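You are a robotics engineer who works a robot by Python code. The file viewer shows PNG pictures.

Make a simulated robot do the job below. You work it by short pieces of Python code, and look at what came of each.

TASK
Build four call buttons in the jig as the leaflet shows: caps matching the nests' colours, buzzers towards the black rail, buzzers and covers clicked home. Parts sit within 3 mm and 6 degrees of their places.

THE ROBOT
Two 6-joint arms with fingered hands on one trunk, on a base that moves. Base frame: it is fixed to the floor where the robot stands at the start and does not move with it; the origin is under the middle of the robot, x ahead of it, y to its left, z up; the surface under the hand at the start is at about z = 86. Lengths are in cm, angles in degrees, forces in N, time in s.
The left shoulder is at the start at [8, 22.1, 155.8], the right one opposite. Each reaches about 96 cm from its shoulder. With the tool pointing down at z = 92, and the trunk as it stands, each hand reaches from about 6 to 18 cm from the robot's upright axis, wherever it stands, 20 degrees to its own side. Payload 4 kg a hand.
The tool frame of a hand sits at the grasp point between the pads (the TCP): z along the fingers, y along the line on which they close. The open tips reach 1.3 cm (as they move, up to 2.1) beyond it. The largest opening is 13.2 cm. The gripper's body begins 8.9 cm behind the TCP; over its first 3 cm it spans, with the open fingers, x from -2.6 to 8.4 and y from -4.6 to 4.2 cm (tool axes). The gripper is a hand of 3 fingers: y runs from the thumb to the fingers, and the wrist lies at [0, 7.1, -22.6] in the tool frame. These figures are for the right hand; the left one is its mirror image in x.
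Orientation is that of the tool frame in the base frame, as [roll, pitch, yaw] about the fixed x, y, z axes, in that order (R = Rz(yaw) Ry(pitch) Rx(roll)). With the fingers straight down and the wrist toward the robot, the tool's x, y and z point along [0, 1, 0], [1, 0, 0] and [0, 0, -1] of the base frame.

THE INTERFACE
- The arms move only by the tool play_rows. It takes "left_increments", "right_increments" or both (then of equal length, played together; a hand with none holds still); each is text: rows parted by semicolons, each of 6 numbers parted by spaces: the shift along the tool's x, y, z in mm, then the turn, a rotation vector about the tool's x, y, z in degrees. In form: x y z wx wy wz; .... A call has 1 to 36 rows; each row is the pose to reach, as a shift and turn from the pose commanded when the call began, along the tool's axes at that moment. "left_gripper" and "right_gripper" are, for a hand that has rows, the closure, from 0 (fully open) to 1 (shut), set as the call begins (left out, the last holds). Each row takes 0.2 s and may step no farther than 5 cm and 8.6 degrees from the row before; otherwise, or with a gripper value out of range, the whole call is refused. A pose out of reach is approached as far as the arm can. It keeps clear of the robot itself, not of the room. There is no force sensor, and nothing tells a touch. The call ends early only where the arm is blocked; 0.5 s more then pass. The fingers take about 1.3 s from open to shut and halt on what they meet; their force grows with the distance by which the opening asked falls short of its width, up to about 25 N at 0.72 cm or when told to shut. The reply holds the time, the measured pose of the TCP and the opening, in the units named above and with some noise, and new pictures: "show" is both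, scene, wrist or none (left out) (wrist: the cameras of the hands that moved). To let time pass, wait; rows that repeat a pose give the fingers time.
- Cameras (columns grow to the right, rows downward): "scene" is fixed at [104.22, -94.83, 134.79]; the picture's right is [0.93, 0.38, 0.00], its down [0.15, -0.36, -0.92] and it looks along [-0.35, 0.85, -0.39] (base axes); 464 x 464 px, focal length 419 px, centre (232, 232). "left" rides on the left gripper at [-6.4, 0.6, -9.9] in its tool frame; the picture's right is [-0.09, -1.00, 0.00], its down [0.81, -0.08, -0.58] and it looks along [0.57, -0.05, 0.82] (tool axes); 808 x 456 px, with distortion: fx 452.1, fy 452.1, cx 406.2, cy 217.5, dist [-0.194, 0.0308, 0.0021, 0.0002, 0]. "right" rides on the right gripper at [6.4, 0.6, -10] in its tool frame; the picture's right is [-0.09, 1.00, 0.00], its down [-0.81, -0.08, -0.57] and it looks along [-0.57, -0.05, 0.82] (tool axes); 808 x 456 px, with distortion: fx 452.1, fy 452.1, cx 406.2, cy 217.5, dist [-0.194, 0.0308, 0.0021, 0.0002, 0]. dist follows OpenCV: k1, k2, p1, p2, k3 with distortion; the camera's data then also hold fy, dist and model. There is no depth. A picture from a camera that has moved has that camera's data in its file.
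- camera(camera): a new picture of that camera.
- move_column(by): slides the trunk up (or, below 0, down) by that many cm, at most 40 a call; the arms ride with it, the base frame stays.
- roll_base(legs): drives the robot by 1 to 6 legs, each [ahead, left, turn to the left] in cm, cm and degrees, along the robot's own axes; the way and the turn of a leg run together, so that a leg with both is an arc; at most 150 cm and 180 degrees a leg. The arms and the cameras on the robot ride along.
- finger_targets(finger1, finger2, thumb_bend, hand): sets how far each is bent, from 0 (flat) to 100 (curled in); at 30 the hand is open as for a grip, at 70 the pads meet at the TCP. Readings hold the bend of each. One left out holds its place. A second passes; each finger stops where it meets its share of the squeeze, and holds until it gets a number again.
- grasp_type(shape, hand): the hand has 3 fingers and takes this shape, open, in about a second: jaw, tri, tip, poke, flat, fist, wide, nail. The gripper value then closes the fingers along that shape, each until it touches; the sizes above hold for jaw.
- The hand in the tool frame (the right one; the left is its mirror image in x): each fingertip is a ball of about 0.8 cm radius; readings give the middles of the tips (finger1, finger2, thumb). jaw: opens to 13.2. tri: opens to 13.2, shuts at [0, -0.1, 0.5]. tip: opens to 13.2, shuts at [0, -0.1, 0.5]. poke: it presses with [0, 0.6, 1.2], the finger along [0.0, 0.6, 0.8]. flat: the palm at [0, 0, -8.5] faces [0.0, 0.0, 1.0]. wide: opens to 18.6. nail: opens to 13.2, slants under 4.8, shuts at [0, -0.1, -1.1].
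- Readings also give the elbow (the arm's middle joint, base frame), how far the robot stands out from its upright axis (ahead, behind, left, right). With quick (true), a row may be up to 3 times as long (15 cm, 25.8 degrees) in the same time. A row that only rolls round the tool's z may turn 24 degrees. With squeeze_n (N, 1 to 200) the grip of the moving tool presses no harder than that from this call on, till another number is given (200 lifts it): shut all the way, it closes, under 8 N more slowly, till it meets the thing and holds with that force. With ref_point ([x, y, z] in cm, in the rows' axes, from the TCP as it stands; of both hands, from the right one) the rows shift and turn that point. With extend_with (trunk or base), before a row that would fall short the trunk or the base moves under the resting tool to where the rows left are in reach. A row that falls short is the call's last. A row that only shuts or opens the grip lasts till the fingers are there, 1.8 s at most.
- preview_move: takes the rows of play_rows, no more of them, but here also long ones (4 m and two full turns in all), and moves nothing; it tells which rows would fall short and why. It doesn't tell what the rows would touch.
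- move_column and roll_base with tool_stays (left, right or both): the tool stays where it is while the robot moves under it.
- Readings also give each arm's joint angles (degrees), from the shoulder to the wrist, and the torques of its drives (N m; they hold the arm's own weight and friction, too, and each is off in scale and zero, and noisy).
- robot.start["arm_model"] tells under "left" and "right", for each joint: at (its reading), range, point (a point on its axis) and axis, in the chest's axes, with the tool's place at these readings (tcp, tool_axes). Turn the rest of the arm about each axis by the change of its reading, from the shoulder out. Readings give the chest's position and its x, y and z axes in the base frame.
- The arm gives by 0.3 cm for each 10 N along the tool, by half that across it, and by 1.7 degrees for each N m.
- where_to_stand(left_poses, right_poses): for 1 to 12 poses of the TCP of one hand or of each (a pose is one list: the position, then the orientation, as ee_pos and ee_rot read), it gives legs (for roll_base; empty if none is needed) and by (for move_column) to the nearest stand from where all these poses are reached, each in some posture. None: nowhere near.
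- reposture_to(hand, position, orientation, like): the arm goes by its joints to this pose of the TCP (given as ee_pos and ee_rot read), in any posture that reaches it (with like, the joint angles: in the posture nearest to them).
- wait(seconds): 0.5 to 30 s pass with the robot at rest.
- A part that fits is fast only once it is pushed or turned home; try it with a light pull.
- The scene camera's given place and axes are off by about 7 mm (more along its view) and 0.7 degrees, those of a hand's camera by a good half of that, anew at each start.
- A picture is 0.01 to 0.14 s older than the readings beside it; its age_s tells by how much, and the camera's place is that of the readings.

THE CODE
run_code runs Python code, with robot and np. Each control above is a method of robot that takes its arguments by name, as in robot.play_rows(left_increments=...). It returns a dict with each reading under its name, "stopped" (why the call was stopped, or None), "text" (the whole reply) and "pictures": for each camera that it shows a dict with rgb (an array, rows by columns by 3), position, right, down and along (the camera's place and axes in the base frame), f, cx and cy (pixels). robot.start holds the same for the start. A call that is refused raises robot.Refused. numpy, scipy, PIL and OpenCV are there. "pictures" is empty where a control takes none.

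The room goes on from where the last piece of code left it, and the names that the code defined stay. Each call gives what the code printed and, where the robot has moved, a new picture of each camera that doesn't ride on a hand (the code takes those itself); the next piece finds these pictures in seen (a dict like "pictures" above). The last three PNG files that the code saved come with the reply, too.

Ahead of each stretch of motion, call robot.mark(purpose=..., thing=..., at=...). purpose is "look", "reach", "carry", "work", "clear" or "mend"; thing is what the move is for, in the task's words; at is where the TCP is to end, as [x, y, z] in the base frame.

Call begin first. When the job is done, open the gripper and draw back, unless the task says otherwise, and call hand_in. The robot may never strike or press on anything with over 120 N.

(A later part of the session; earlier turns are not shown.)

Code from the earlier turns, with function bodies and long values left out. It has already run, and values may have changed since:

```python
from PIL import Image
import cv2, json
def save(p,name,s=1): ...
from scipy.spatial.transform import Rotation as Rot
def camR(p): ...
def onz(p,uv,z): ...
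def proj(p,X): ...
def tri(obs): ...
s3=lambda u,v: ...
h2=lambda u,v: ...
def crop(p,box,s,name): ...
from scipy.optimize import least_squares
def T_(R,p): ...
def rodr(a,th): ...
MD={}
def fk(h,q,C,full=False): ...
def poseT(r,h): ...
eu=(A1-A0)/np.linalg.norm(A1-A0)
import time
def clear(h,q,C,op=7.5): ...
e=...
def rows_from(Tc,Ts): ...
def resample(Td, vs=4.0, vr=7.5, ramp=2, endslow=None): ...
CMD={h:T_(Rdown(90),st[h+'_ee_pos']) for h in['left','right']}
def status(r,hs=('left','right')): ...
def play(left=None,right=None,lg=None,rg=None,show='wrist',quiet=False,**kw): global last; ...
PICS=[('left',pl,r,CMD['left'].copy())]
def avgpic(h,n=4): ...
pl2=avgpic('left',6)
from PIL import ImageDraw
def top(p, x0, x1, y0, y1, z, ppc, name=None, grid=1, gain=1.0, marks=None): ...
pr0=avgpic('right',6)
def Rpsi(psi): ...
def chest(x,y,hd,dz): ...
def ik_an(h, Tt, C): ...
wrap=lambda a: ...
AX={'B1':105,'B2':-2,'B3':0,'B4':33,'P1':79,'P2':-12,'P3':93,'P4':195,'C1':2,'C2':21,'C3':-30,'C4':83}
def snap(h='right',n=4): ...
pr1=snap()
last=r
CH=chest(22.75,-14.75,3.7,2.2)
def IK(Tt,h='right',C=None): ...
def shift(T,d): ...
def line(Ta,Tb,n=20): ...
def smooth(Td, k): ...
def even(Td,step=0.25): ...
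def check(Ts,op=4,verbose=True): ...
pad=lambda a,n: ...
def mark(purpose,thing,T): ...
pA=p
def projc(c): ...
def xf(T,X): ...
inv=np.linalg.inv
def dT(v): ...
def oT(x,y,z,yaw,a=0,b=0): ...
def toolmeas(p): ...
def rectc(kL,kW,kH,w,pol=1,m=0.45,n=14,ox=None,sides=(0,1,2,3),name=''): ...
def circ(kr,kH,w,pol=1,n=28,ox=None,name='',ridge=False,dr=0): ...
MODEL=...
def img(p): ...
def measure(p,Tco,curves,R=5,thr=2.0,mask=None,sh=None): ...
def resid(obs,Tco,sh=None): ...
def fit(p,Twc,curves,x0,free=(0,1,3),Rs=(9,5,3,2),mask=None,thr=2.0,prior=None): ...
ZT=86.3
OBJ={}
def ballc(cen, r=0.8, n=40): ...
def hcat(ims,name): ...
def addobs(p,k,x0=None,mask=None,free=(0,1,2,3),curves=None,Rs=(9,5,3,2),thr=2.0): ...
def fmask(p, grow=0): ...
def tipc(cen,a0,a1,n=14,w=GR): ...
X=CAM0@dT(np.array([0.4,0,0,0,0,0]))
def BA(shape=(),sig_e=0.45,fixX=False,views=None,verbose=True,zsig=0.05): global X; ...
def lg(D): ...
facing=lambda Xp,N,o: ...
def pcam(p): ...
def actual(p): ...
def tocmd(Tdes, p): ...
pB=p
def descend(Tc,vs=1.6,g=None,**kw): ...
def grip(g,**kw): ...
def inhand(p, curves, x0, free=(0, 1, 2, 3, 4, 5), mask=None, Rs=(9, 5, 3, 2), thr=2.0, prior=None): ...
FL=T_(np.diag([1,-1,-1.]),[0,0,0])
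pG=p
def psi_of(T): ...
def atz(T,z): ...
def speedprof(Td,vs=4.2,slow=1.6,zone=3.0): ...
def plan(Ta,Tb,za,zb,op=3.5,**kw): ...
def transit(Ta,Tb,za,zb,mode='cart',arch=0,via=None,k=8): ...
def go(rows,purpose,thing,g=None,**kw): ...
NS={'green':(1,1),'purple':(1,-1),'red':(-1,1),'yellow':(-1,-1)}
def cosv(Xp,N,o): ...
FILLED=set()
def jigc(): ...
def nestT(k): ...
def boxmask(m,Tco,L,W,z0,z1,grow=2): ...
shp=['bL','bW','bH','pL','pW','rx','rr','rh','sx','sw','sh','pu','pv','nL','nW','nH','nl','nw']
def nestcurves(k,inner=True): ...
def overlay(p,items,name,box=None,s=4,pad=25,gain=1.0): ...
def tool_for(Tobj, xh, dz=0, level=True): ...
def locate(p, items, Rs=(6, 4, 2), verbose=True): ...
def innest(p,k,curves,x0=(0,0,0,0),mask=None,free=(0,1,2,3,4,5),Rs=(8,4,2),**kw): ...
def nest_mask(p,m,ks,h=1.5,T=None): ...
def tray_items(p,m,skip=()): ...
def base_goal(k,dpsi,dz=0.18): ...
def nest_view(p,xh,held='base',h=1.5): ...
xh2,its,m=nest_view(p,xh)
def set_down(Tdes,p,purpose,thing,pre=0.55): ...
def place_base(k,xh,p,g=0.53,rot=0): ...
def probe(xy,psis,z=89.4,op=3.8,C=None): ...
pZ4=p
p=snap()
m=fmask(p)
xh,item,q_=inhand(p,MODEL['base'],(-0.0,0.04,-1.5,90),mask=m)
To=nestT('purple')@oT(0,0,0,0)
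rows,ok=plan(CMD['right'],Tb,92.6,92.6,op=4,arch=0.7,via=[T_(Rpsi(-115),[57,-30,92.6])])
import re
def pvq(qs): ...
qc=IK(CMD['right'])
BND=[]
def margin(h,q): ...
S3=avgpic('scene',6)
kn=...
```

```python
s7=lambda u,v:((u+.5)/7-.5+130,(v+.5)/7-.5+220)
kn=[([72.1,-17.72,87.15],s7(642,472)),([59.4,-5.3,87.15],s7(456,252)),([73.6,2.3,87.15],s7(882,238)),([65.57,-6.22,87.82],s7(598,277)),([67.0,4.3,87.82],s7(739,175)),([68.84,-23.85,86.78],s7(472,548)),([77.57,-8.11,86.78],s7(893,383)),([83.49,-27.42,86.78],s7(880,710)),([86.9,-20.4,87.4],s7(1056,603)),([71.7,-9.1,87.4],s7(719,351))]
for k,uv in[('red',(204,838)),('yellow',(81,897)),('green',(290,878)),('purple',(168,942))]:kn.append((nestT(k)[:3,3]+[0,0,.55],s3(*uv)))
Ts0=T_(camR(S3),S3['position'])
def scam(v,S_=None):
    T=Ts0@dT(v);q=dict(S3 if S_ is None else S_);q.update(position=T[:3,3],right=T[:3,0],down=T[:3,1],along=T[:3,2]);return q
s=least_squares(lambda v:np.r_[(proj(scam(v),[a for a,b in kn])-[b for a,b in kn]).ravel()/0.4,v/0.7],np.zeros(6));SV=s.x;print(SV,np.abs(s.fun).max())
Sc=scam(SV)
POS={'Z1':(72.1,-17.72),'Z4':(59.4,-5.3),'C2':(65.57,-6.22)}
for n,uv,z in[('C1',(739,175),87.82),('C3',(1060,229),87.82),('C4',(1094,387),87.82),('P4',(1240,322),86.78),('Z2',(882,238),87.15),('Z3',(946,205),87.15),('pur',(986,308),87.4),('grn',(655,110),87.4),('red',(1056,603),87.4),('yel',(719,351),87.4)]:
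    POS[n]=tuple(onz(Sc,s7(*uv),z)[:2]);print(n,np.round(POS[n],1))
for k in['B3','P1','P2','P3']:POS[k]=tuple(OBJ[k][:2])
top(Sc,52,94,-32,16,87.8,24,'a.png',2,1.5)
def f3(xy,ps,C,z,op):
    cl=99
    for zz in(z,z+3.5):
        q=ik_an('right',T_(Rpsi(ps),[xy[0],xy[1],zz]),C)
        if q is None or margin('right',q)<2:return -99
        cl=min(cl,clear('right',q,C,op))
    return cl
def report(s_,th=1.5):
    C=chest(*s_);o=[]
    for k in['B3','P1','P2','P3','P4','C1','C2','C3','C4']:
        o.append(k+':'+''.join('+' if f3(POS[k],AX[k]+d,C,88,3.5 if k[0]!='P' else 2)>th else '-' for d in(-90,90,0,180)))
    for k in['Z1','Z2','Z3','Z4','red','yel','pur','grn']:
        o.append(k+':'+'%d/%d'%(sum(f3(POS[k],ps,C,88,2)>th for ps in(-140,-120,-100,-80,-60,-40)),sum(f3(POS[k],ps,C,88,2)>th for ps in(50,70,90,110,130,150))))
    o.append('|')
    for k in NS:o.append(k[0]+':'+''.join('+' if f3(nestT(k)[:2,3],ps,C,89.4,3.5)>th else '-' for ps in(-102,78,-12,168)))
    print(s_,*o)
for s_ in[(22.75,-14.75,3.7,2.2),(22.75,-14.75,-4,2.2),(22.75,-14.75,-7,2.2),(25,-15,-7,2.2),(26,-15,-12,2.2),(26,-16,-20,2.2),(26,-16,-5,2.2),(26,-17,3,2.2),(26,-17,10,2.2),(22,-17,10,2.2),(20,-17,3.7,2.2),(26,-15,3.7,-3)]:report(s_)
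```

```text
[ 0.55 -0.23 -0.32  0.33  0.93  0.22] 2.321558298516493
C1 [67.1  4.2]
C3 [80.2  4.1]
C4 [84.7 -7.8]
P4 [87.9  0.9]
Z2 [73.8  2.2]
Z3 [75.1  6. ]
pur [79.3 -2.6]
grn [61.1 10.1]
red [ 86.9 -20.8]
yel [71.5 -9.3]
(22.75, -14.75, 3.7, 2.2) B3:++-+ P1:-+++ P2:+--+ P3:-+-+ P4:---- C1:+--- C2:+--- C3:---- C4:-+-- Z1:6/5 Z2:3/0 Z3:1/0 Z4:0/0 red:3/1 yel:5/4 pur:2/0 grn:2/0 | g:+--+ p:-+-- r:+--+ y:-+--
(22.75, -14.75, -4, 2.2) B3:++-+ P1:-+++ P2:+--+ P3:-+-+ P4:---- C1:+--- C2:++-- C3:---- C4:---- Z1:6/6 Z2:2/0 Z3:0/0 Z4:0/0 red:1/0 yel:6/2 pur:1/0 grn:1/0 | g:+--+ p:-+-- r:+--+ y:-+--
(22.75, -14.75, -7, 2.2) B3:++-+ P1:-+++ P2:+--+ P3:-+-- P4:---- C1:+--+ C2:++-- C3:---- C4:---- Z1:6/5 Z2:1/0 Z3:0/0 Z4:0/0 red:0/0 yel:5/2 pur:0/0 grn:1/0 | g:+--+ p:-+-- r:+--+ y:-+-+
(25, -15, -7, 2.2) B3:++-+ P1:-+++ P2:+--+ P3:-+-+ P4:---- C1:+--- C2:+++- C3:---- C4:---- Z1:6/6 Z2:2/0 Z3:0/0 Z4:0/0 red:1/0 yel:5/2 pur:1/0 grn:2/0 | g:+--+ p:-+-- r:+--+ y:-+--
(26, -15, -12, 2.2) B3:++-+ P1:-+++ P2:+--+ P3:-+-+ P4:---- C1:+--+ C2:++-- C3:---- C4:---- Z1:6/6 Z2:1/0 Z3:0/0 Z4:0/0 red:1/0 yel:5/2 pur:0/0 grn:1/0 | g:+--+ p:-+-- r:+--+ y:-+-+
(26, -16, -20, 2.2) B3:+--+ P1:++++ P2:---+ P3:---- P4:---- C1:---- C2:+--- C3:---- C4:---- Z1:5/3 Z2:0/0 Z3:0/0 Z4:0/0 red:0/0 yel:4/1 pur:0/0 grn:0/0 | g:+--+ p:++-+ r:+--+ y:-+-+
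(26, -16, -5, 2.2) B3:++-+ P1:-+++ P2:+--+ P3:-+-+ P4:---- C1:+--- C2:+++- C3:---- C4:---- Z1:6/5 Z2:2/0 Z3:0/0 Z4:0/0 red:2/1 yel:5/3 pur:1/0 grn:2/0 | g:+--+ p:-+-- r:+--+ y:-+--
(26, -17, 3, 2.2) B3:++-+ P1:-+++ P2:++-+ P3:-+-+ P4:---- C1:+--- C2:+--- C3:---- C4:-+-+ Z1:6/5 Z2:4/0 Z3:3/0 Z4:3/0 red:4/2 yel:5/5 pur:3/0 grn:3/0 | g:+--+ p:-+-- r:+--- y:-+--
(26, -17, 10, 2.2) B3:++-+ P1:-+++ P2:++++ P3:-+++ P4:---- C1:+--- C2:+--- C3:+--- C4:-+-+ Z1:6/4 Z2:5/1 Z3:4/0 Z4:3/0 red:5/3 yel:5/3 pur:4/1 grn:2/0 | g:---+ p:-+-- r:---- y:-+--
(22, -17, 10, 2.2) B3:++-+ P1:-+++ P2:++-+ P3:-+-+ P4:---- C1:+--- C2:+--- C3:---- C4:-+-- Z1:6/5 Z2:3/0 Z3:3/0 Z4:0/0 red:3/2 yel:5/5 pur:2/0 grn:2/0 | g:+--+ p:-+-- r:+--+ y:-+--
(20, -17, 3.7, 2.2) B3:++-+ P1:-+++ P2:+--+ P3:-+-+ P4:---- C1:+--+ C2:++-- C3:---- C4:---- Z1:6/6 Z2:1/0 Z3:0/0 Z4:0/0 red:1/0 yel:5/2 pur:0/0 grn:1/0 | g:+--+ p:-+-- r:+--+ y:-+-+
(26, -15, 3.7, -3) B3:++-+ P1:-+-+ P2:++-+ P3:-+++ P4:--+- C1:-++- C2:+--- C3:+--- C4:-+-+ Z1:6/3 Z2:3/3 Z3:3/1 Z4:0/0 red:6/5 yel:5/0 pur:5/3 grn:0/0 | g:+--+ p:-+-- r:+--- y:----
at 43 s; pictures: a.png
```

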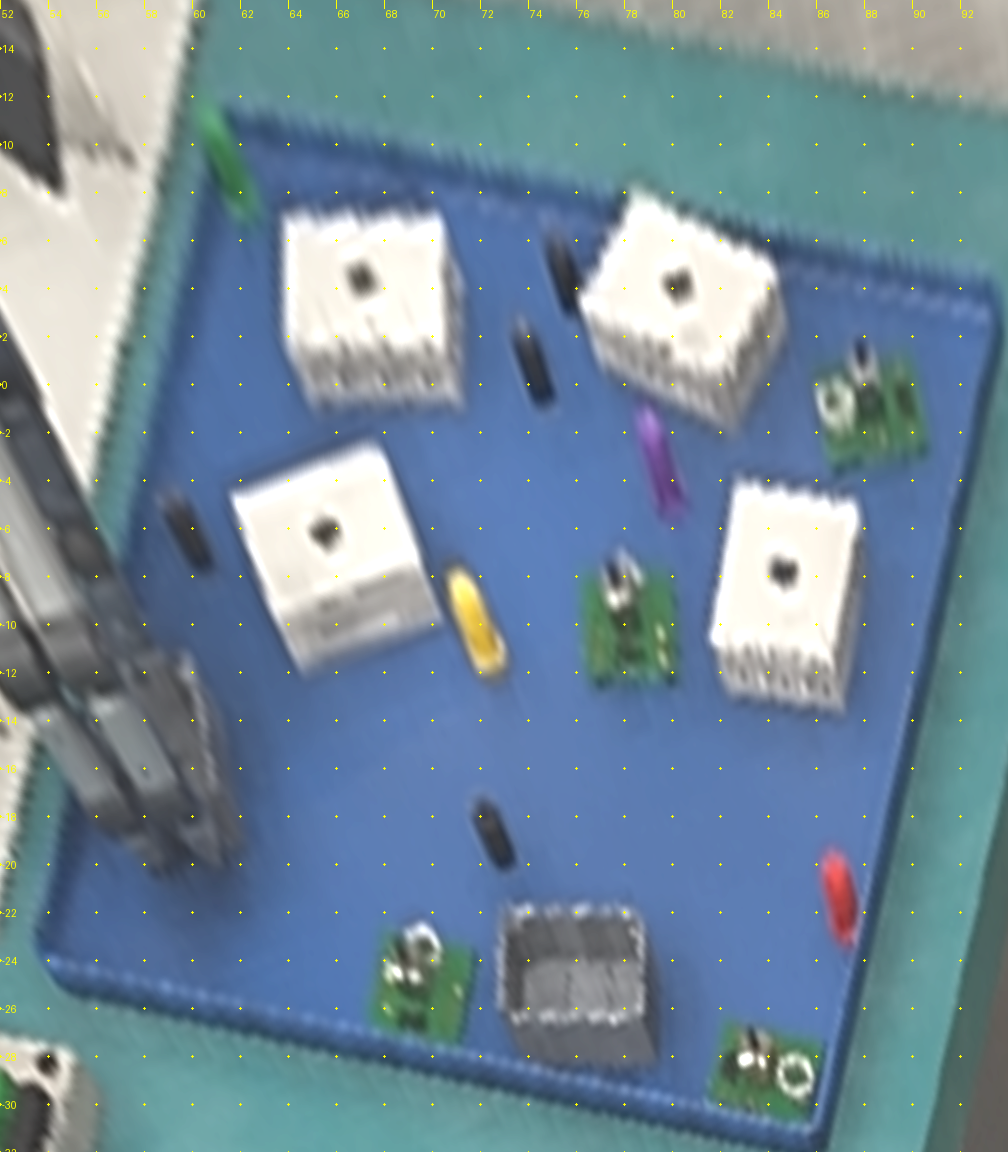

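```python
pr_=[x[1] for x in PICS if x[0]=='right' and abs(x[3][0,3]-38.4)<0.3 and x[3][2,3]>90][0]
q=pcam(pr_);Bt=inv(chest(22.75,-14.75,3.7,-155.9))
for uv,zs in[((1060,762),[0]),((1100,757),[0]),((968,760),[10,20,30]),((985,880),[10,20,30]),((918,800),[20,30,40,60]),((756,800),[30,60,86])]:
    for z in zs:Xw=onz(q,h2(*uv),z);print(uv,z,Xw,'robot frame',xf(Bt,Xw)[0][:2])
print('where_to_stand',robot.where_to_stand(right_poses=[[46.1,-41.2,89.3,180,0,-102]])['text'])
for s_ in[(23,-19,3.7,2.2),(25,-19,3.7,2.2),(25,-19,8,2.2),(24,-20,10,2.2),(26,-20,8,2.2),(26,-21,10,2.2),(24,-21,14,2.2),(26,-19,3.7,-1),(26,-20,8,-2),(26,-20,8,-5)]:
    report(s_);probe(nestT('purple')[:2,3],[168],C=chest(*s_))
crop(pr_,(330,340,808,456),3,'a.png')
```

```text
(1060, 762) 0 [-111.3   -34.09    0.  ] robot frame [-135.62  -10.65]
(1100, 757) 0 [-112.53  -41.86    0.  ] robot frame [-137.35  -18.32]
(968, 760) 10 [-89.49 -18.61  10.  ] robot frame [-112.85    3.39]
(968, 760) 20 [-74.63 -20.07  20.  ] robot frame [-98.12   0.98]
(968, 760) 30 [-59.77 -21.52  30.  ] robot frame [-83.38  -1.43]
(985, 880) 10 [-133.78  -14.23   10.  ] robot frame [-156.77   10.62]
(985, 880) 20 [-114.    -16.17   20.  ] robot frame [-137.16    7.41]
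(985, 880) 30 [-94.23 -18.11  30.  ] robot frame [-117.55    4.19]
(918, 800) 20 [-83.07 -10.4   20.  ] robot frame [-105.92   11.17]
(918, 800) 30 [-67.16 -13.06  30.  ] robot frame [-90.21   7.49]
(918, 800) 40 [-51.24 -15.72  40.  ] robot frame [-74.5    3.81]
(918, 800) 60 [-19.41 -21.05  60.  ] robot frame [-43.08  -3.56]
(756, 800) 30 [-60.33   8.5   30.  ] robot frame [-82.    28.56]
(756, 800) 60 [-15.51  -8.71  60.  ] robot frame [-38.39   8.49]
(756, 800) 86 [ 23.34 -23.63  86.  ] robot frame [-0.59 -8.9 ]
where_to_stand legs: [[0.0, 0.0, -15.0]]
by: 0.0
(23, -19, 3.7, 2.2) B3:++++ P1:-+++ P2:+--+ P3:-+-+ P4:---- C1:+--+ C2:+++- C3:---- C4:---- Z1:6/5 Z2:3/0 Z3:0/0 Z4:3/0 red:2/1 yel:5/3 pur:1/0 grn:2/0 | g:+--+ p:-+-+ r:+--+ y:-+--
 psi 168  q [  -2.  -44.  112.  -23.  -31. -146.] m 18 cl 13.5  q [  -2.  -46.  118.  -21.  -35. -149.] m 18 cl 13.7
(25, -19, 3.7, 2.2) B3:++-+ P1:-+++ P2:+--+ P3:-+-+ P4:---- C1:+--+ C2:+++- C3:---- C4:---- Z1:6/5 Z2:4/0 Z3:0/0 Z4:3/0 red:3/2 yel:5/4 pur:2/0 grn:2/0 | g:+--+ p:-+-+ r:+--+ y:----
 psi 168  q [  -5.  -47.  112.  -27.  -30. -140.] m 19 cl 13.7  q [  -5.  -49.  118.  -24.  -33. -143.] m 17 cl 13.9
(25, -19, 8, 2.2) B3:++-+ P1:-+++ P2:++-+ P3:-+-+ P4:---- C1:+--- C2:++-- C3:---- C4:-+-+ Z1:6/4 Z2:4/0 Z3:3/0 Z4:3/0 red:4/2 yel:5/6 pur:3/0 grn:2/0 | g:+--+ p:-+-+ r:---+ y:-+--
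 psi 168  q [   9.  -49.  112.  -17.  -25. -156.] m 7 cl 13.2  q [   9.  -51.  118.  -15.  -29. -158.] m 7 cl 13.4
(24, -20, 10, 2.2) B3:++-+ P1:-+++ P2:++-+ P3:-+-+ P4:---- C1:+--+ C2:+++- C3:---- C4:-+-- Z1:6/4 Z2:4/0 Z3:2/0 Z4:4/0 red:4/2 yel:5/5 pur:2/0 grn:2/0 | g:+--+ p:-+-+ r:---+ y:--+-
 psi 168  q [   1.  -49.  112.  -29.  -29. -138.] m 15 cl 13.8  q [   1.  -51.  118.  -26.  -32. -141.] m 15 cl 13.9
(26, -20, 8, 2.2) B3:++-+ P1:-+-+ P2:++-+ P3:-+-+ P4:---- C1:+--+ C2:++-- C3:---- C4:-+-+ Z1:6/4 Z2:4/0 Z3:2/0 Z4:4/0 red:4/2 yel:5/6 pur:3/0 grn:3/0 | g:+--+ p:-+-+ r:+--+ y:--+-
 psi 168  q [ -16.  -50.  112.  -40.  -35. -116.] m 16 cl 14.8  q [ -16.  -53.  119.  -37.  -38. -120.] m 13 cl 14.8
(26, -21, 10, 2.2) B3:++-+ P1:-+-+ P2:++++ P3:-+-+ P4:---- C1:+--+ C2:++-+ C3:---- C4:-+-+ Z1:5/4 Z2:4/0 Z3:3/0 Z4:4/0 red:4/3 yel:5/5 pur:3/0 grn:3/0 | g:+--+ p:-+-+ r:+--+ y:--+-
 psi 168  q [-37. -50. 112. -46. -49. -94.] m 16 cl 15.9  q [-37. -53. 119. -44. -52. -97.] m 13 cl 16.0
(24, -21, 14, 2.2) B3:++-+ P1:-+++ P2:++-+ P3:-+-+ P4:---- C1:+--+ C2:++-- C3:---- C4:-+-+ Z1:6/4 Z2:4/0 Z3:3/0 Z4:4/0 red:4/3 yel:5/5 pur:3/0 grn:2/0 | g:+--+ p:-+-+ r:+--+ y:----
 psi 168  q [  -4.  -50.  112.  -38.  -32. -123.] m 16 cl 14.4  q [  -4.  -53.  119.  -34.  -35. -127.] m 13 cl 14.5
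(26, -19, 3.7, -1) B3:++-+ P1:-+-+ P2:++-+ P3:-+-+ P4:---- C1:+--- C2:+--- C3:+--- C4:-+-+ Z1:6/4 Z2:5/1 Z3:3/0 Z4:3/0 red:5/3 yel:5/3 pur:3/1 grn:2/0 | g:+--+ p:-+-+ r:+--+ y:----
 psi 168  q [  -7.  -51.  119.  -27.  -33. -139.] m 15 cl 13.8  q [  -7.  -53.  125.  -25.  -37. -142.] m 13 cl 13.9
(26, -20, 8, -2) B3:++-+ P1:-+-+ P2:++-+ P3:-+++ P4:---- C1:+--- C2:+--- C3:+--- C4:-+-+ Z1:6/3 Z2:6/1 Z3:4/0 Z4:4/0 red:6/4 yel:5/2 pur:4/1 grn:2/0 | g:+--+ p:-+-+ r:+--+ y:----
 psi 168  q [ -16.  -54.  121.  -36.  -39. -122.] m 12 cl 14.5  q [ -16.  -56.  127.  -34.  -42. -125.] m 10 cl 14.6
(26, -20, 8, -5) B3:+--+ P1:-+-+ P2:++-+ P3:-+++ P4:--+- C1:--+- C2:+--- C3:+--- C4:-+-+ Z1:5/3 Z2:5/2 Z3:3/1 Z4:4/0 red:6/5 yel:5/2 pur:5/2 grn:0/0 | g:+--+ p:---+ r:+--+ y:----
 psi 168  q [ -16.  -56.  127.  -34.  -42. -125.] m 10 cl 14.4  q [ -16.  -58.  132.  -32.  -45. -127.] m 8 cl 14.5
at 43 s; pictures: scene, a.png
```

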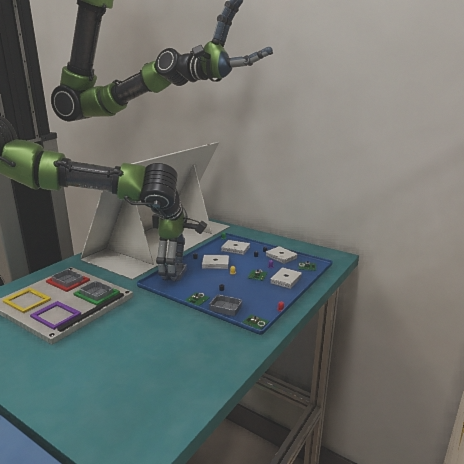

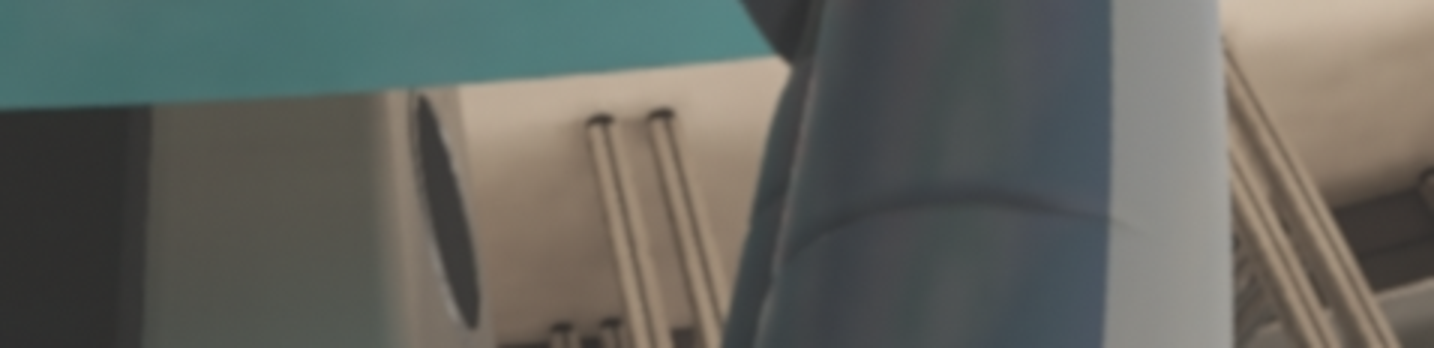

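```python
print([xf(inv(chest(0,0,0,-155.9)),onz(pl2,h2(*uv),22))[0][:2].round(1) for uv in[(857,910),(930,865),(1000,837),(1050,835),(1095,862),(1120,897)]])
def repair(Td,lim=-110.5,C=None):
    out=[];C=CH if C is None else C
    for T in Td:
        for it in range(6):
            q=ik_an('right',T,C)
            if q is None or q[5]>=lim-0.1:break
            ax=fk('right',q,C,True)[2][5];T=T_(rodr(ax,np.radians(lim-q[5])*1.0)@T[:3,:3],T[:3,3])
        out.append(T)
    return out
def spline_path(Ws,n=200):
    # Ws: (x,y,z,psi) with psi unwrapped; shape-preserving curve through them
    from scipy.interpolate import PchipInterpolator
    Ws=np.array(Ws,float);d=np.r_[0,np.cumsum(np.hypot(np.linalg.norm(np.diff(Ws[:,:3],axis=0),axis=1),0.3*np.diff(Ws[:,3])))]
    V=PchipInterpolator(d,Ws)(np.linspace(0,d[-1],n));return [T_(Rpsi(v[3]),v[:3]) for v in V]
def plan2(Ta,Tb,za,zb,vias=(),psia=None,psib=None,op=3.5,k=8,vr=8.0,lim=-110.5):
    A=atz(Ta,max(za,Ta[2,3]));B=atz(Tb,max(zb,Tb[2,3]))
    pa=psi_of(Ta) if psia is None else psi_of(Ta)+360*round((psia-psi_of(Ta))/360);pb=psi_of(Tb) if psib is None else psi_of(Tb)+360*round((psib-psi_of(Tb))/360)
    Td=spline_path([[*A[:3,3],pa]]+[list(v) for v in vias]+[[*B[:3,3],pb]])
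    # blend the end tilts in
    Ea=Rot.from_matrix(A[:3,:3]@Td[0][:3,:3].T).as_rotvec();Eb=Rot.from_matrix(B[:3,:3]@Td[-1][:3,:3].T).as_rotvec()
    Td=[T_(Rot.from_rotvec(Ea*(1-s)+Eb*s).as_matrix()@T[:3,:3],T[:3,3]) for T,s in zip(Td,np.linspace(0,1,len(Td)))]
    Td=repair(even(Td),lim);Td[0]=A;Td[-1]=B
    Td=smooth(even(line(Ta,A,10)+Td+line(B,Tb,10)),k)
    rows=resample(Td,vs=speedprof(Td),vr=vr,ramp=1);ok=check(rows,op);return rows,ok
Tv=T_(Rpsi(-40),[61,-21,93])
rows,ok=plan2(CMD['right'],Tv,92.6,93,op=4);assert ok
r=go(rows,'carry','third base shell to the purple nest')
def roll(x,y,hd,purpose,thing):
    # drive to a base pose given in the fixed frame; the hands ride along
    global CH,last,BP
    d=rodr([0,0,1],-np.radians(BP[2]))[:2,:2]@(np.array([x,y])-BP[:2]);th=np.radians(hd-BP[2])
    if abs(th)>1e-4:d=np.linalg.solve(np.array([[np.sin(th),np.cos(th)-1],[1-np.cos(th),np.sin(th)]])/th,d)
    Ba=chest(*BP,0);D0=chest(x,y,hd,0)@inv(Ba);before={h:poseT(last,h) for h in CMD};r0=last
    mark(purpose,thing,D0@CMD['right'])
    r=robot.roll_base(legs=[[float(d[0]),float(d[1]),float(hd-BP[2])]]);last=r
    dh=r['robot x, y, heading'][2]-r0['robot x, y, heading'][2];dh=0.5*dh+0.5*wrap(psi_of(poseT(r,'right'))-psi_of(before['right']))
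    Rz=rodr([0,0,1],np.radians(dh));t=np.mean([poseT(r,h)[:3,3]-Rz@before[h][:3,3] for h in CMD],0);t[2]=0;D=T_(Rz,t)
    for h in CMD:CMD[h]=D@CMD[h]
    CH=D@CH;Bn=D@Ba;BP=np.array([*(Bn[:2,3]-Bn[:2,0]*0.6),BP[2]+dh]);print('base now',BP);status(r,['right']);return r
BP=np.array([22.75,-14.75,3.7])
r=roll(23,-19,3.7,'carry','third base shell to the purple nest')
Tb=shift(tool_for(To,xh,1.1),-np.array([-0.05,-0.03,0.13]))
rows,ok=plan2(CMD['right'],Tb,93,92.6,vias=[(60,-32,93.5,30),(53,-38.5,93.5,105)],op=4)
print(robot.preview_move(right_increments=rows_from(CMD['right'],rows))['text'])
```

```text
[array([24.4,  2.7]), array([24.5, -6.7]), array([ 23. , -15.1]), array([ 20.2, -20.2]), array([ 14.9, -22.9]), array([ 10.1, -23.2])]
rows 8 joint margin 6.3 stand clear 4.9 max dq [2. 1. 0. 5. 2. 7. 7.] tilt 0 
 low z [87.5 89.7 91.3 91.4 91.5 91.6 91.7 91.7] 
 q end [ -14.   -3.    0.   91.   35. -109.   63.]
t 45.0 stopped None base [23.05, -15.0, 3.7] chest [23.14, -14.59, 157.96]
right [60.99, -21.18, 93.14] [-179.7, 0.0, 49.9] w 5.54 q [-13.5, -3.6, 0.0, 92.0, 35.0, -109.2, 62.8] err [-0.01 -0.18  0.14] [0.3 0.  0.1]
base now [ 23.   -19.02   3.55]
t 46.7 stopped None base [23.62, -18.76, 3.4] chest [23.41, -19.15, 158.06]
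right [61.18, -25.59, 93.03] [-179.7, 0.1, 49.9] w 5.54 q [-13.5, -3.5, 0.0, 92.0, 34.9, -109.2, 62.9] err [-0.05 -0.22  0.03] [ 0.3  -0.1  -0.05]
rows 29 joint margin 4.3 stand clear 5.8 max dq [ 5.  3.  0.  3.  7.  8. 14.] tilt 19 
 low z [91.8 91.7 91.5 91.3 91.2 91.1 91.  91.  91.  91.1 91.2 91.3 91.5 91.8 92.  92.2 92.2 92.2 92.2 92.2 92.2 92.1 92.  91.9 91.7 91.6 91.3 89.6 88.8] 
 q end [  -3.  -45.    0.  113.  -23.  -32. -145.]
right hand would fall short: row 25, 26, 27, 28, 29 (row 25: joint 5 at its end (1 is at the shoulder); short by 0.7 cm and 269.0 degrees; another posture of the arm reaches the last pose; with extend_with the robot looks for a place from which the rows are in reach)
right fingertips at the last pose, as now bent (base frame): [[42.3, -41.7, 89.8], [42.8, -39.3, 89.8], [49.6, -42.0, 89.9]]
at 47 s; pictures: scene
```

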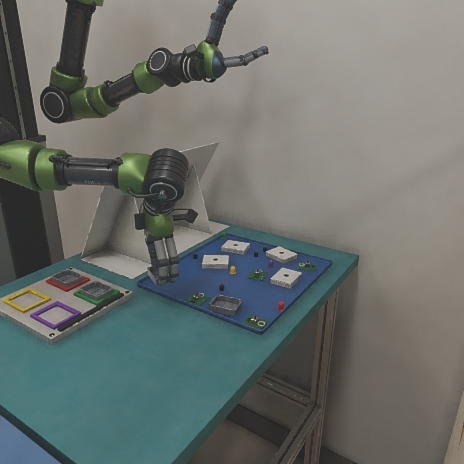

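```python
def rows_from(Tc,Ts):
    out=[];Ti=np.linalg.inv(Tc);prev=np.zeros(3)
    for T in Ts:
        D=Ti@T;v=Rot.from_matrix(D[:3,:3]).as_rotvec();n=np.linalg.norm(v)
        if n>1e-6:
            v2=v/n*(n-2*np.pi)
            if np.linalg.norm(v2-prev)<np.linalg.norm(v-prev):v=v2
        prev=v;out.append(' '.join('%.2f'%x for x in np.r_[D[:3,3]*10,np.degrees(v)]))
    return '; '.join(out)
CMD['right']=shift(CMD['right'],[0,-0.1,0])
rows,ok=plan2(CMD['right'],Tb,93,92.6,vias=[(60,-32,94,30),(53,-38.5,93.5,105)],op=4,lim=-112,vr=7.8)
txt=rows_from(CMD['right'],rows);A_=np.array([[float(x) for x in s.split()] for s in txt.split(';')]);print(np.linalg.norm(np.diff(A_[:,3:],axis=0),axis=1).max())
assert ok
r=go(rows,'carry','third base shell to the purple nest')
p=snap();save(p,'a.png',2)
xh2,its,m=nest_view(p,xh);e=lg(inv(To)@actual(p)@FL@oT(*xh));print('base in nest',e)
```

```text
rows 30 joint margin 2.8 stand clear 5.8 max dq [ 5.  3.  0.  3.  7.  8. 13.] tilt 19 
 low z [91.8 91.9 91.8 91.7 91.6 91.5 91.5 91.5 91.5 91.6 91.7 91.8 92.  92.1 92.3 92.5 92.5 92.4 92.3 92.2 92.2 92.1 92.  91.9 91.8 91.6 91.5 91.3 89.6 88.8] 
 q end [  -3.  -45.    0.  113.  -23.  -32. -145.]
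8.00755892891211
t 53.1 stopped None base [23.61, -18.72, 3.4] chest [23.39, -18.92, 158.14]
right [46.22, -41.16, 90.29] [-180.0, -0.1, -102.2] w 5.58 q [-3.6, -44.9, 0.0, 113.6, -23.7, -32.5, -144.6] err [0.09 0.01 0.21] [-0.    0.1   0.11]
in hand [ 0.11  0.13 -1.51 89.69 -1.97 -0.68] (37, 0.17, 0.97)
located [ 46.24 -41.    90.36] psi 167.78 tilt [ 0.06 -0.09] vs meas [-0.19 -0.01 -0.06  0.02 -0.   -0.02] vs cmd [0.11 0.16 0.28] 115 med 0.20
base in nest [ 0.11  0.22  1.25  0.2  -1.03 -0.13]
at 53 s; pictures: scene, a.png
```

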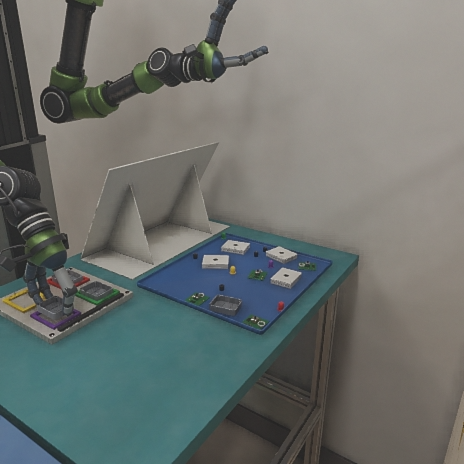

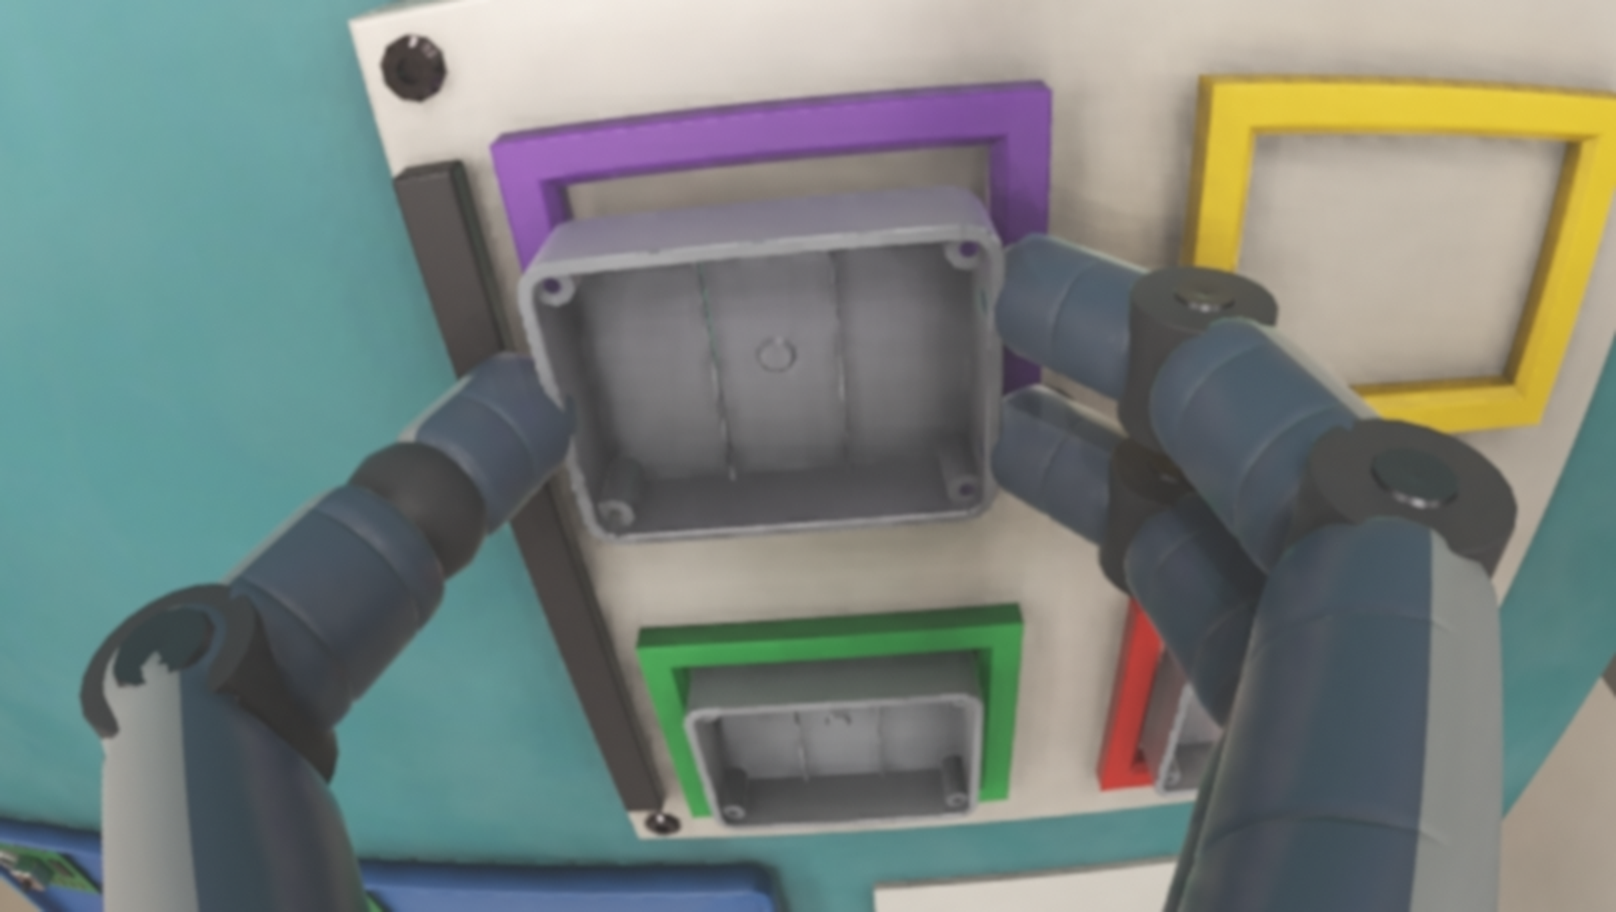

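```python
addobs(p,'jig',mask=m,curves=jigc(),Rs=(3,2),free=(0,1,3))
pG1=PICS[-2][1];Xold=X.copy()
t0=time.time();BA(shp);print(time.time()-t0)
xh,item,q_=inhand(pG1,MODEL['base'],xh,mask=fmask(pG1),Rs=(3,2));print(xh,q_)
print('base in nest',lg(inv(nestT('purple'))@actual(p)@FL@oT(*xh)))
p=place_base('purple',xh,p,g=0.47)
```

```text
cost 251 2485 X pos [ 6.46  1.01 -9.81] dX [ 0.42 -0.16  0.05 -0.2   0.19 -0.05] sd [0.03 0.03 0.05 0.05 0.07 0.09] ZT 86.64 +- 0.07
{'bL': (6.026, 0.017), 'bW': (4.61, 0.013), 'bH': (1.348, 0.042), 'pL': (4.423, 0.013), 'pW': (4.013, 0.012), 'rx': (1.466, 0.005), 'rr': (0.677, 0.003), 'rh': (0.492, 0.005), 'sx': (-0.008, 0.005), 'sw': (1.188, 0.006), 'sh': (1.068, 0.006), 'pu': (9.996, 0.028), 'pv': (10.187, 0.029), 'nL': (7.724, 0.023), 'nW': (6.317, 0.018), 'nH': (0.547, 0.009), 'nl': (6.103, 0.033), 'nw': (4.693, 0.026)}
 view 1 [ 0.04 -0.01 -0.   -0.03 -0.03 -0.03] vs cmd (world) [-0.09  0.1   0.02] [ 0.1  -0.05 -0.01]
 view 2 [-0.01  0.06 -0.   -0.04 -0.06 -0.02] vs cmd (world) [-0.07  0.09 -0.02] [ 0.1  -0.04 -0.02]
 view 5 [ 0.01  0.01 -0.05 -0.02  0.1   0.02] vs cmd (world) [ 0.18 -0.1   0.23] [ 0.04 -0.17 -0.15]
 view 6 [-0.07 -0.02 -0.01 -0.04  0.02 -0.03] vs cmd (world) [ 0.08 -0.28  0.18] [ 0.02 -0.08  0.11]
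 view 7 [ 0.04  0.03  0.02 -0.07  0.02  0.01] vs cmd (world) [ 0.03 -0.09  0.06] [ 0.02 -0.02  0.39]
 view 8 [ 0.04  0.02  0.05  0.02 -0.06  0.01] vs cmd (world) [0.07 0.08 0.09] [ 0.14 -0.12 -0.01]
 view 11 [-0.04 -0.02  0.04  0.11  0.01 -0.04] vs cmd (world) [ 0.02 -0.07  0.1 ] [ 0.13 -0.21  0.06]
 view 13 [-0.04  0.08  0.01  0.02 -0.    0.16] vs cmd (world) [-0.11 -0.12  0.14] [ 0.06 -0.08  0.22]
 view 18 [-0.06 -0.01 -0.05  0.01 -0.02 -0.04] vs cmd (world) [0.07 0.04 0.27] [0.06 0.06 0.1 ]
  B1 [ 58.47 -15.    86.67 101.07]
  B2 [ 66.86 -16.17  86.64  -1.89]
  B3 [ 75.93 -24.42  86.66  -0.11]
  B4 [ 79.42 -17.23  86.61  32.93]
  P1 [ 68.85 -23.86  86.64  78.87]
  P2 [ 83.46 -27.44  86.66 -12.71]
  P3 [77.6  -8.17 86.63 93.18]
  jig [ 42.27 -35.26  87.55 -12.09]
58.5122287273407
[-0.01  0.02 -1.48 89.98  0.3  -0.99] (40, 0.12, 1.0)
base in nest [ 0.1   0.18  1.32  0.24 -1.06 -0.13]
t 54.5 stopped None base [23.62, -18.72, 3.4] chest [23.27, -18.77, 158.17]
right [45.83, -41.23, 89.36] [179.7, -0.3, -101.8] w 5.58 q [-2.2, -44.5, 0.0, 111.7, -22.4, -30.9, -146.9] err [-0.17  0.09  0.38] [-0.24  0.36 -0.16]
in hand [-1.76  0.54 -3.23 89.65 37.38  1.03] (28, 0.08, 1.0)
located [ 45.88 -41.24  89.41] psi 168.23 tilt [-0.37 -0.14] vs meas [-0.02 -0.    0.01  0.02 -0.08 -0.02] vs cmd [-0.12  0.08  0.43] 111 med 0.15
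base in nest [-0.2  -0.    0.37  0.08 -0.66  0.3 ]
not released
at 54 s; pictures: scene, right.png
```

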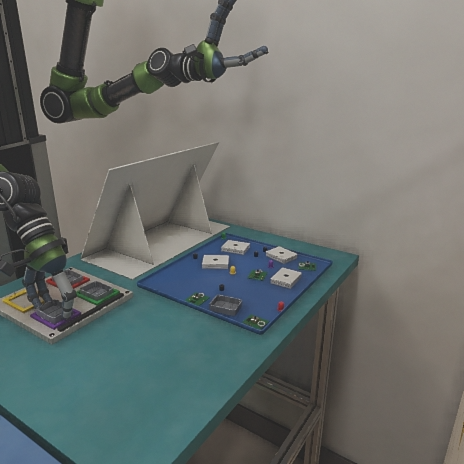

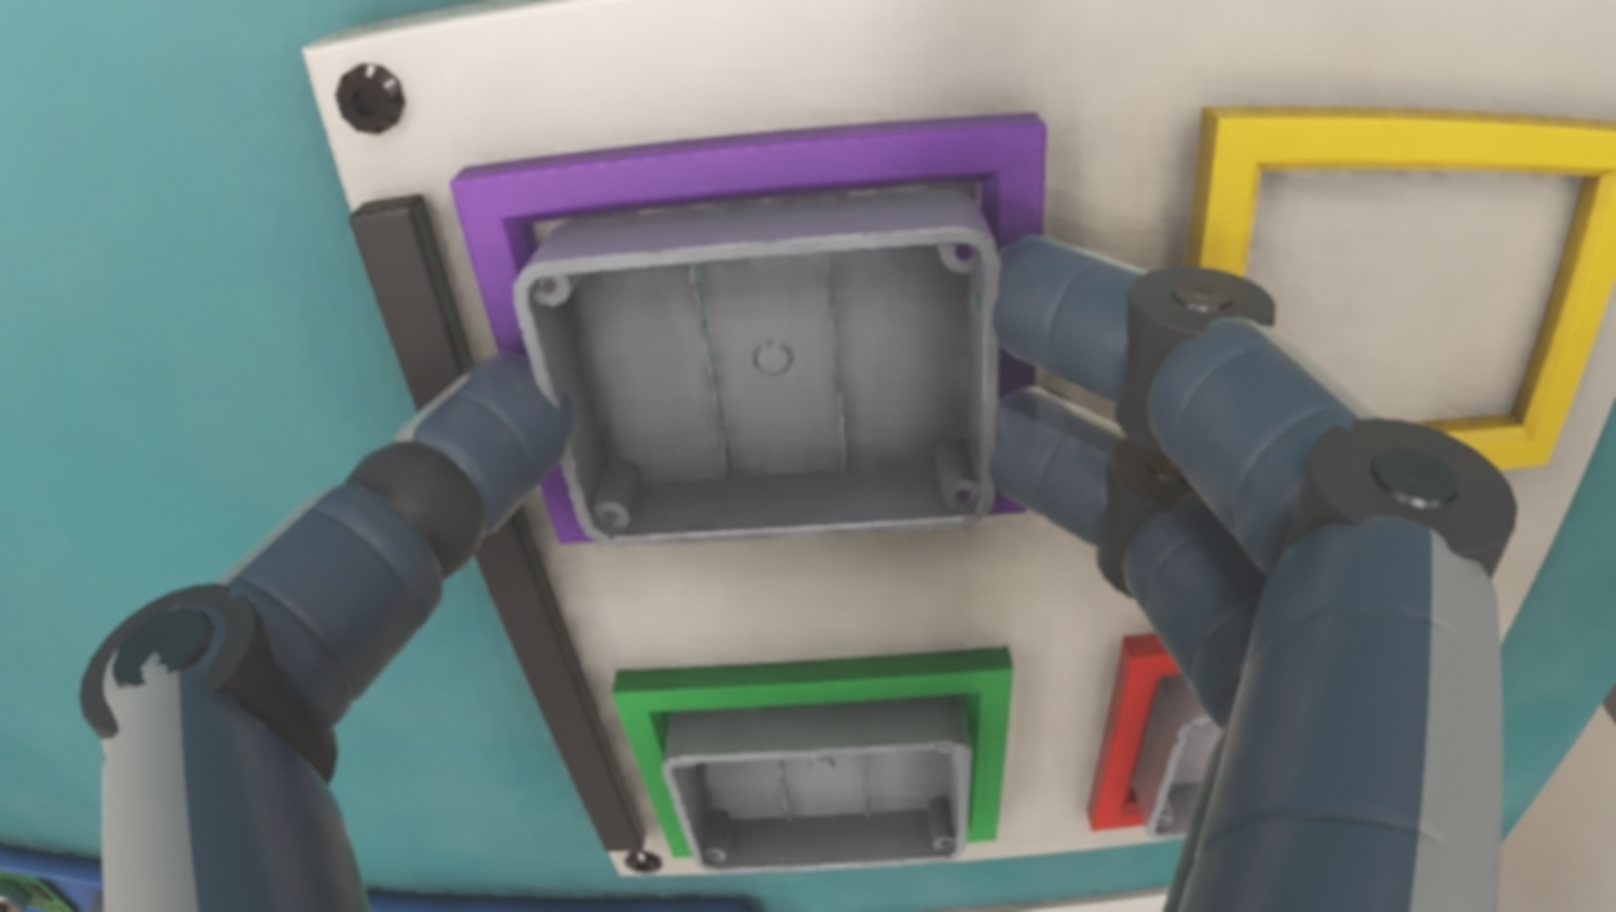

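```python
Tc=shift(CMD['right'],eu*0.15+np.array([0,0,0.04]));mark('carry','base shell into the purple nest',Tc)
r=play(right=[Tc],show=None)
mark('clear','base shell in the purple nest',Tc);grip(0.47);FILLED.add('purple')
p=snap();save(p,'right.png',2);m=fmask(p);m2=nest_mask(p,m.copy(),FILLED,1.7)
locate(p,[(oT(*OBJ['jig']),jigc(),m2)])
for k in['purple','green']:
    x,item,q_=innest(p,k,MODEL['base'],mask=m,free=(0,1,2,3),Rs=(4,2));print('seated',x,q_)
```

```text
t 55.0 stopped None base [23.62, -18.72, 3.4] chest [23.25, -18.77, 158.17]
right [45.96, -41.23, 89.33] [179.5, -0.4, -101.8] w 5.6 q [-2.0, -44.3, 0.0, 111.7, -22.1, -31.2, -147.4] err [-0.19  0.13  0.31] [-0.44  0.46 -0.16]
t 56.6 stopped None base [23.61, -18.72, 3.4] chest [23.21, -18.86, 158.02]
right [45.95, -41.24, 89.29] [179.9, 0.1, -101.8] w 6.8 q [-1.3, -44.5, 0.0, 111.5, -21.6, -30.1, -148.2] err [-0.2   0.12  0.27] [-0.04 -0.04 -0.16]
[[1.2, 4.27, 0.52], [-1.17, 4.31, 0.55], [0.09, -4.19, 0.4]] [49.0, 49.0, 50.0]
located [ 45.88 -41.27  89.3 ] psi 168.26 tilt [-0.05  0.1 ] vs meas [-0.01  0.03  0.05 -0.03 -0.   -0.04] vs cmd [-0.27  0.09  0.28] 113 med 0.11
seated [ 0.06 -0.01  0.06  0.03  0.    0.  ] (52, 0.21, 1.0)
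seated [ 0.02  0.08  0.09 -0.05  0.    0.  ] (52, 0.15, 1.0)
at 57 s; pictures: scene, right.png
```

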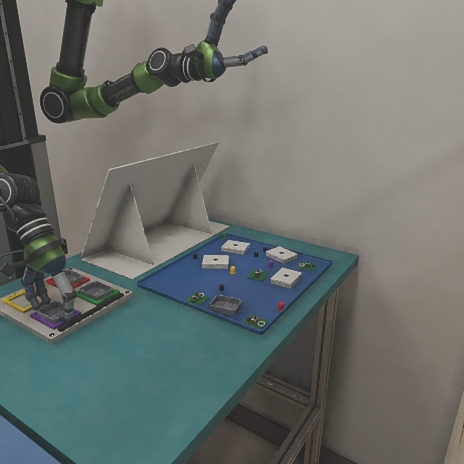

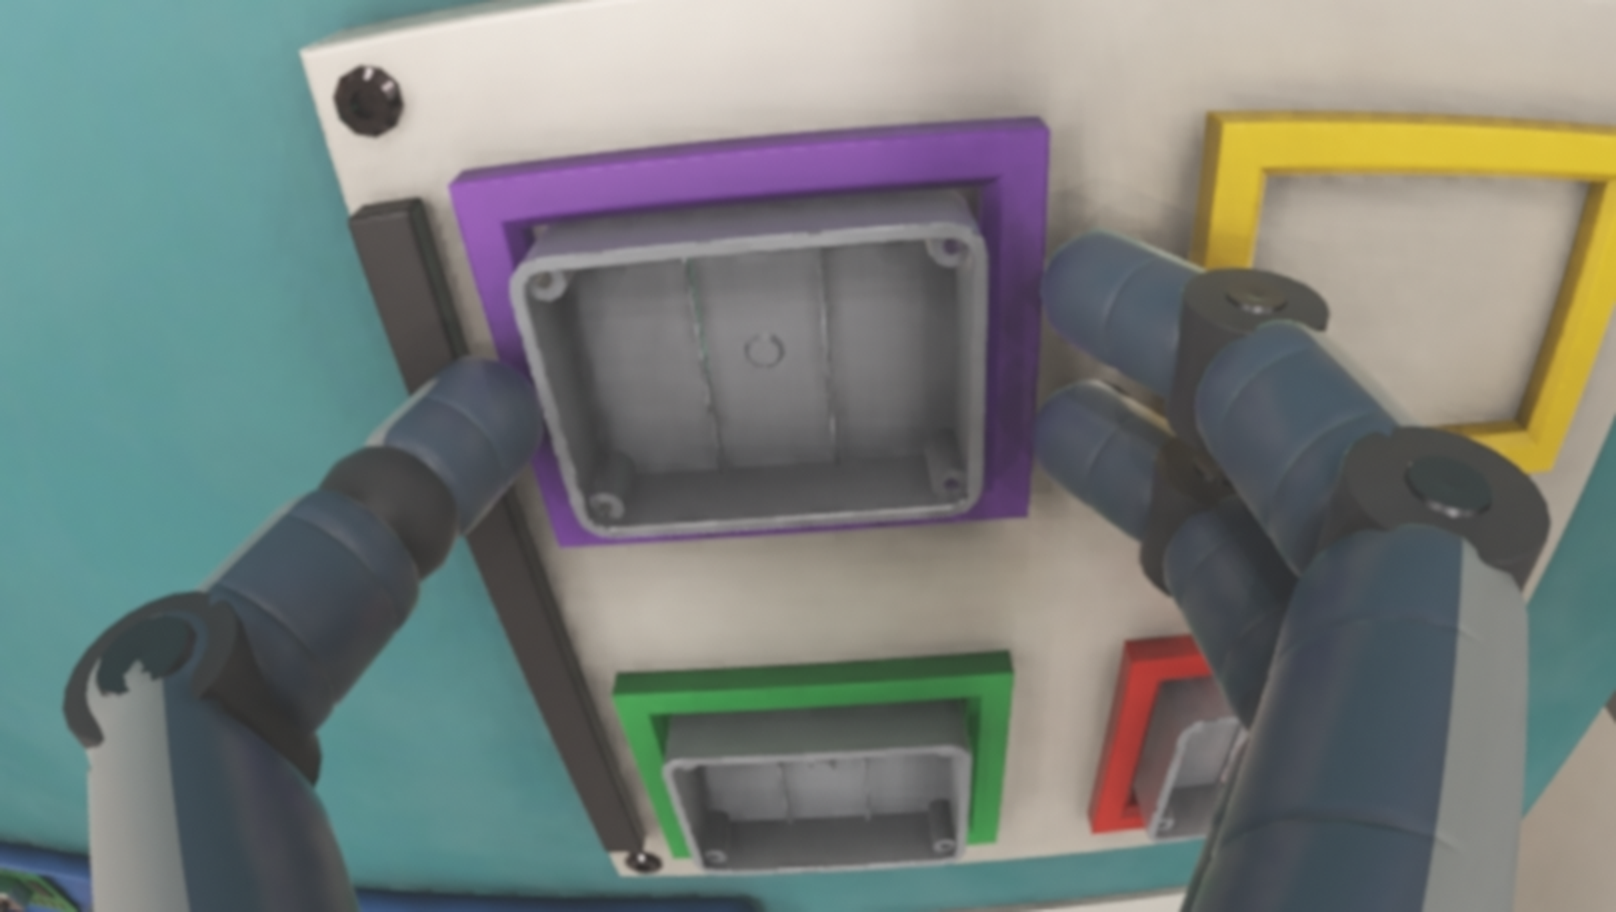

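```python
eu=oT(*OBJ['jig'])[:3,0];ev=oT(*OBJ['jig'])[:3,1]
def rimprof(p,u0,u1,v0,v1,z,axis='v'):
    q=pcam(p);vs=np.arange(v0,v1,0.02);us=np.linspace(u0,u1,15)
    Xw=(us[:,None,None]*eu+vs[None,:,None]*ev if axis=='v' else us[:,None,None]*ev+vs[None,:,None]*eu)+np.array([0,0,z])
    uv=proj(q,Xw.reshape(-1,3)).astype(np.float32).reshape(15,-1,2);I=cv2.remap(img(p),uv[...,0],uv[...,1],cv2.INTER_LINEAR).mean(0)
    return vs,I,q['position']@(ev if axis=='v' else eu),q['position'][2]
ims=[]
def strip(vs,I,lab):
    im=Image.fromarray(np.clip(np.repeat(np.repeat(I[None],70,0),8,1)*1.3,0,255).astype(np.uint8));d=ImageDraw.Draw(im)
    for v in np.arange(np.ceil(vs[0]*5)/5,vs[-1],0.2):x=(v-vs[0])/0.02*8;d.line([(x,0),(x,10)],fill=(255,255,0));d.text((x+2,10),'%.1f'%v,fill=(255,255,0))
    d.text((5,50),lab,fill=(255,255,255));return im
for pp,u0,u1 in[(pr0,60,68),(pr1,60,68),(pA,60,68),(pB,60,68),(PICS[11][1],66,68),(pZ4,62,65),(PICS[18][1],58,62)]:
    vs,I,cv_,cz=rimprof(pp,u0,u1,-13.2,-9.8,87.3);ims.append(strip(vs,I,'id %d cam v %.1f z %.1f'%(pp['id'],cv_,cz)))
def vcat(ims,name):
    o=Image.new('RGB',(max(i.width for i in ims),sum(i.height+4 for i in ims)));y=0
    for i in ims:o.paste(i,(0,y));y+=i.height+4
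    if name:o.save(name)
    return o
vcat(ims,'a.png')
Tb3=oT(*OBJ['B3']);print([ (xf(Tb3,[a,-2.3,0])[0]@eu,xf(Tb3,[a,-2.3,0])[0]@ev) for a in(-2.5,-1.2,0,1.2,2.5)])
```

```text
[(np.float64(77.38817708627703), np.float64(-10.747147353381685)), (np.float64(78.65986602232984), np.float64(-10.477319167454292)), (np.float64(79.83373273253243), np.float64(-10.228246995829)), (np.float64(81.00759944273501), np.float64(-9.979174824203717)), (np.float64(82.27928837878784), np.float64(-9.709346638276322))]
at 57 s; pictures: a.png
```

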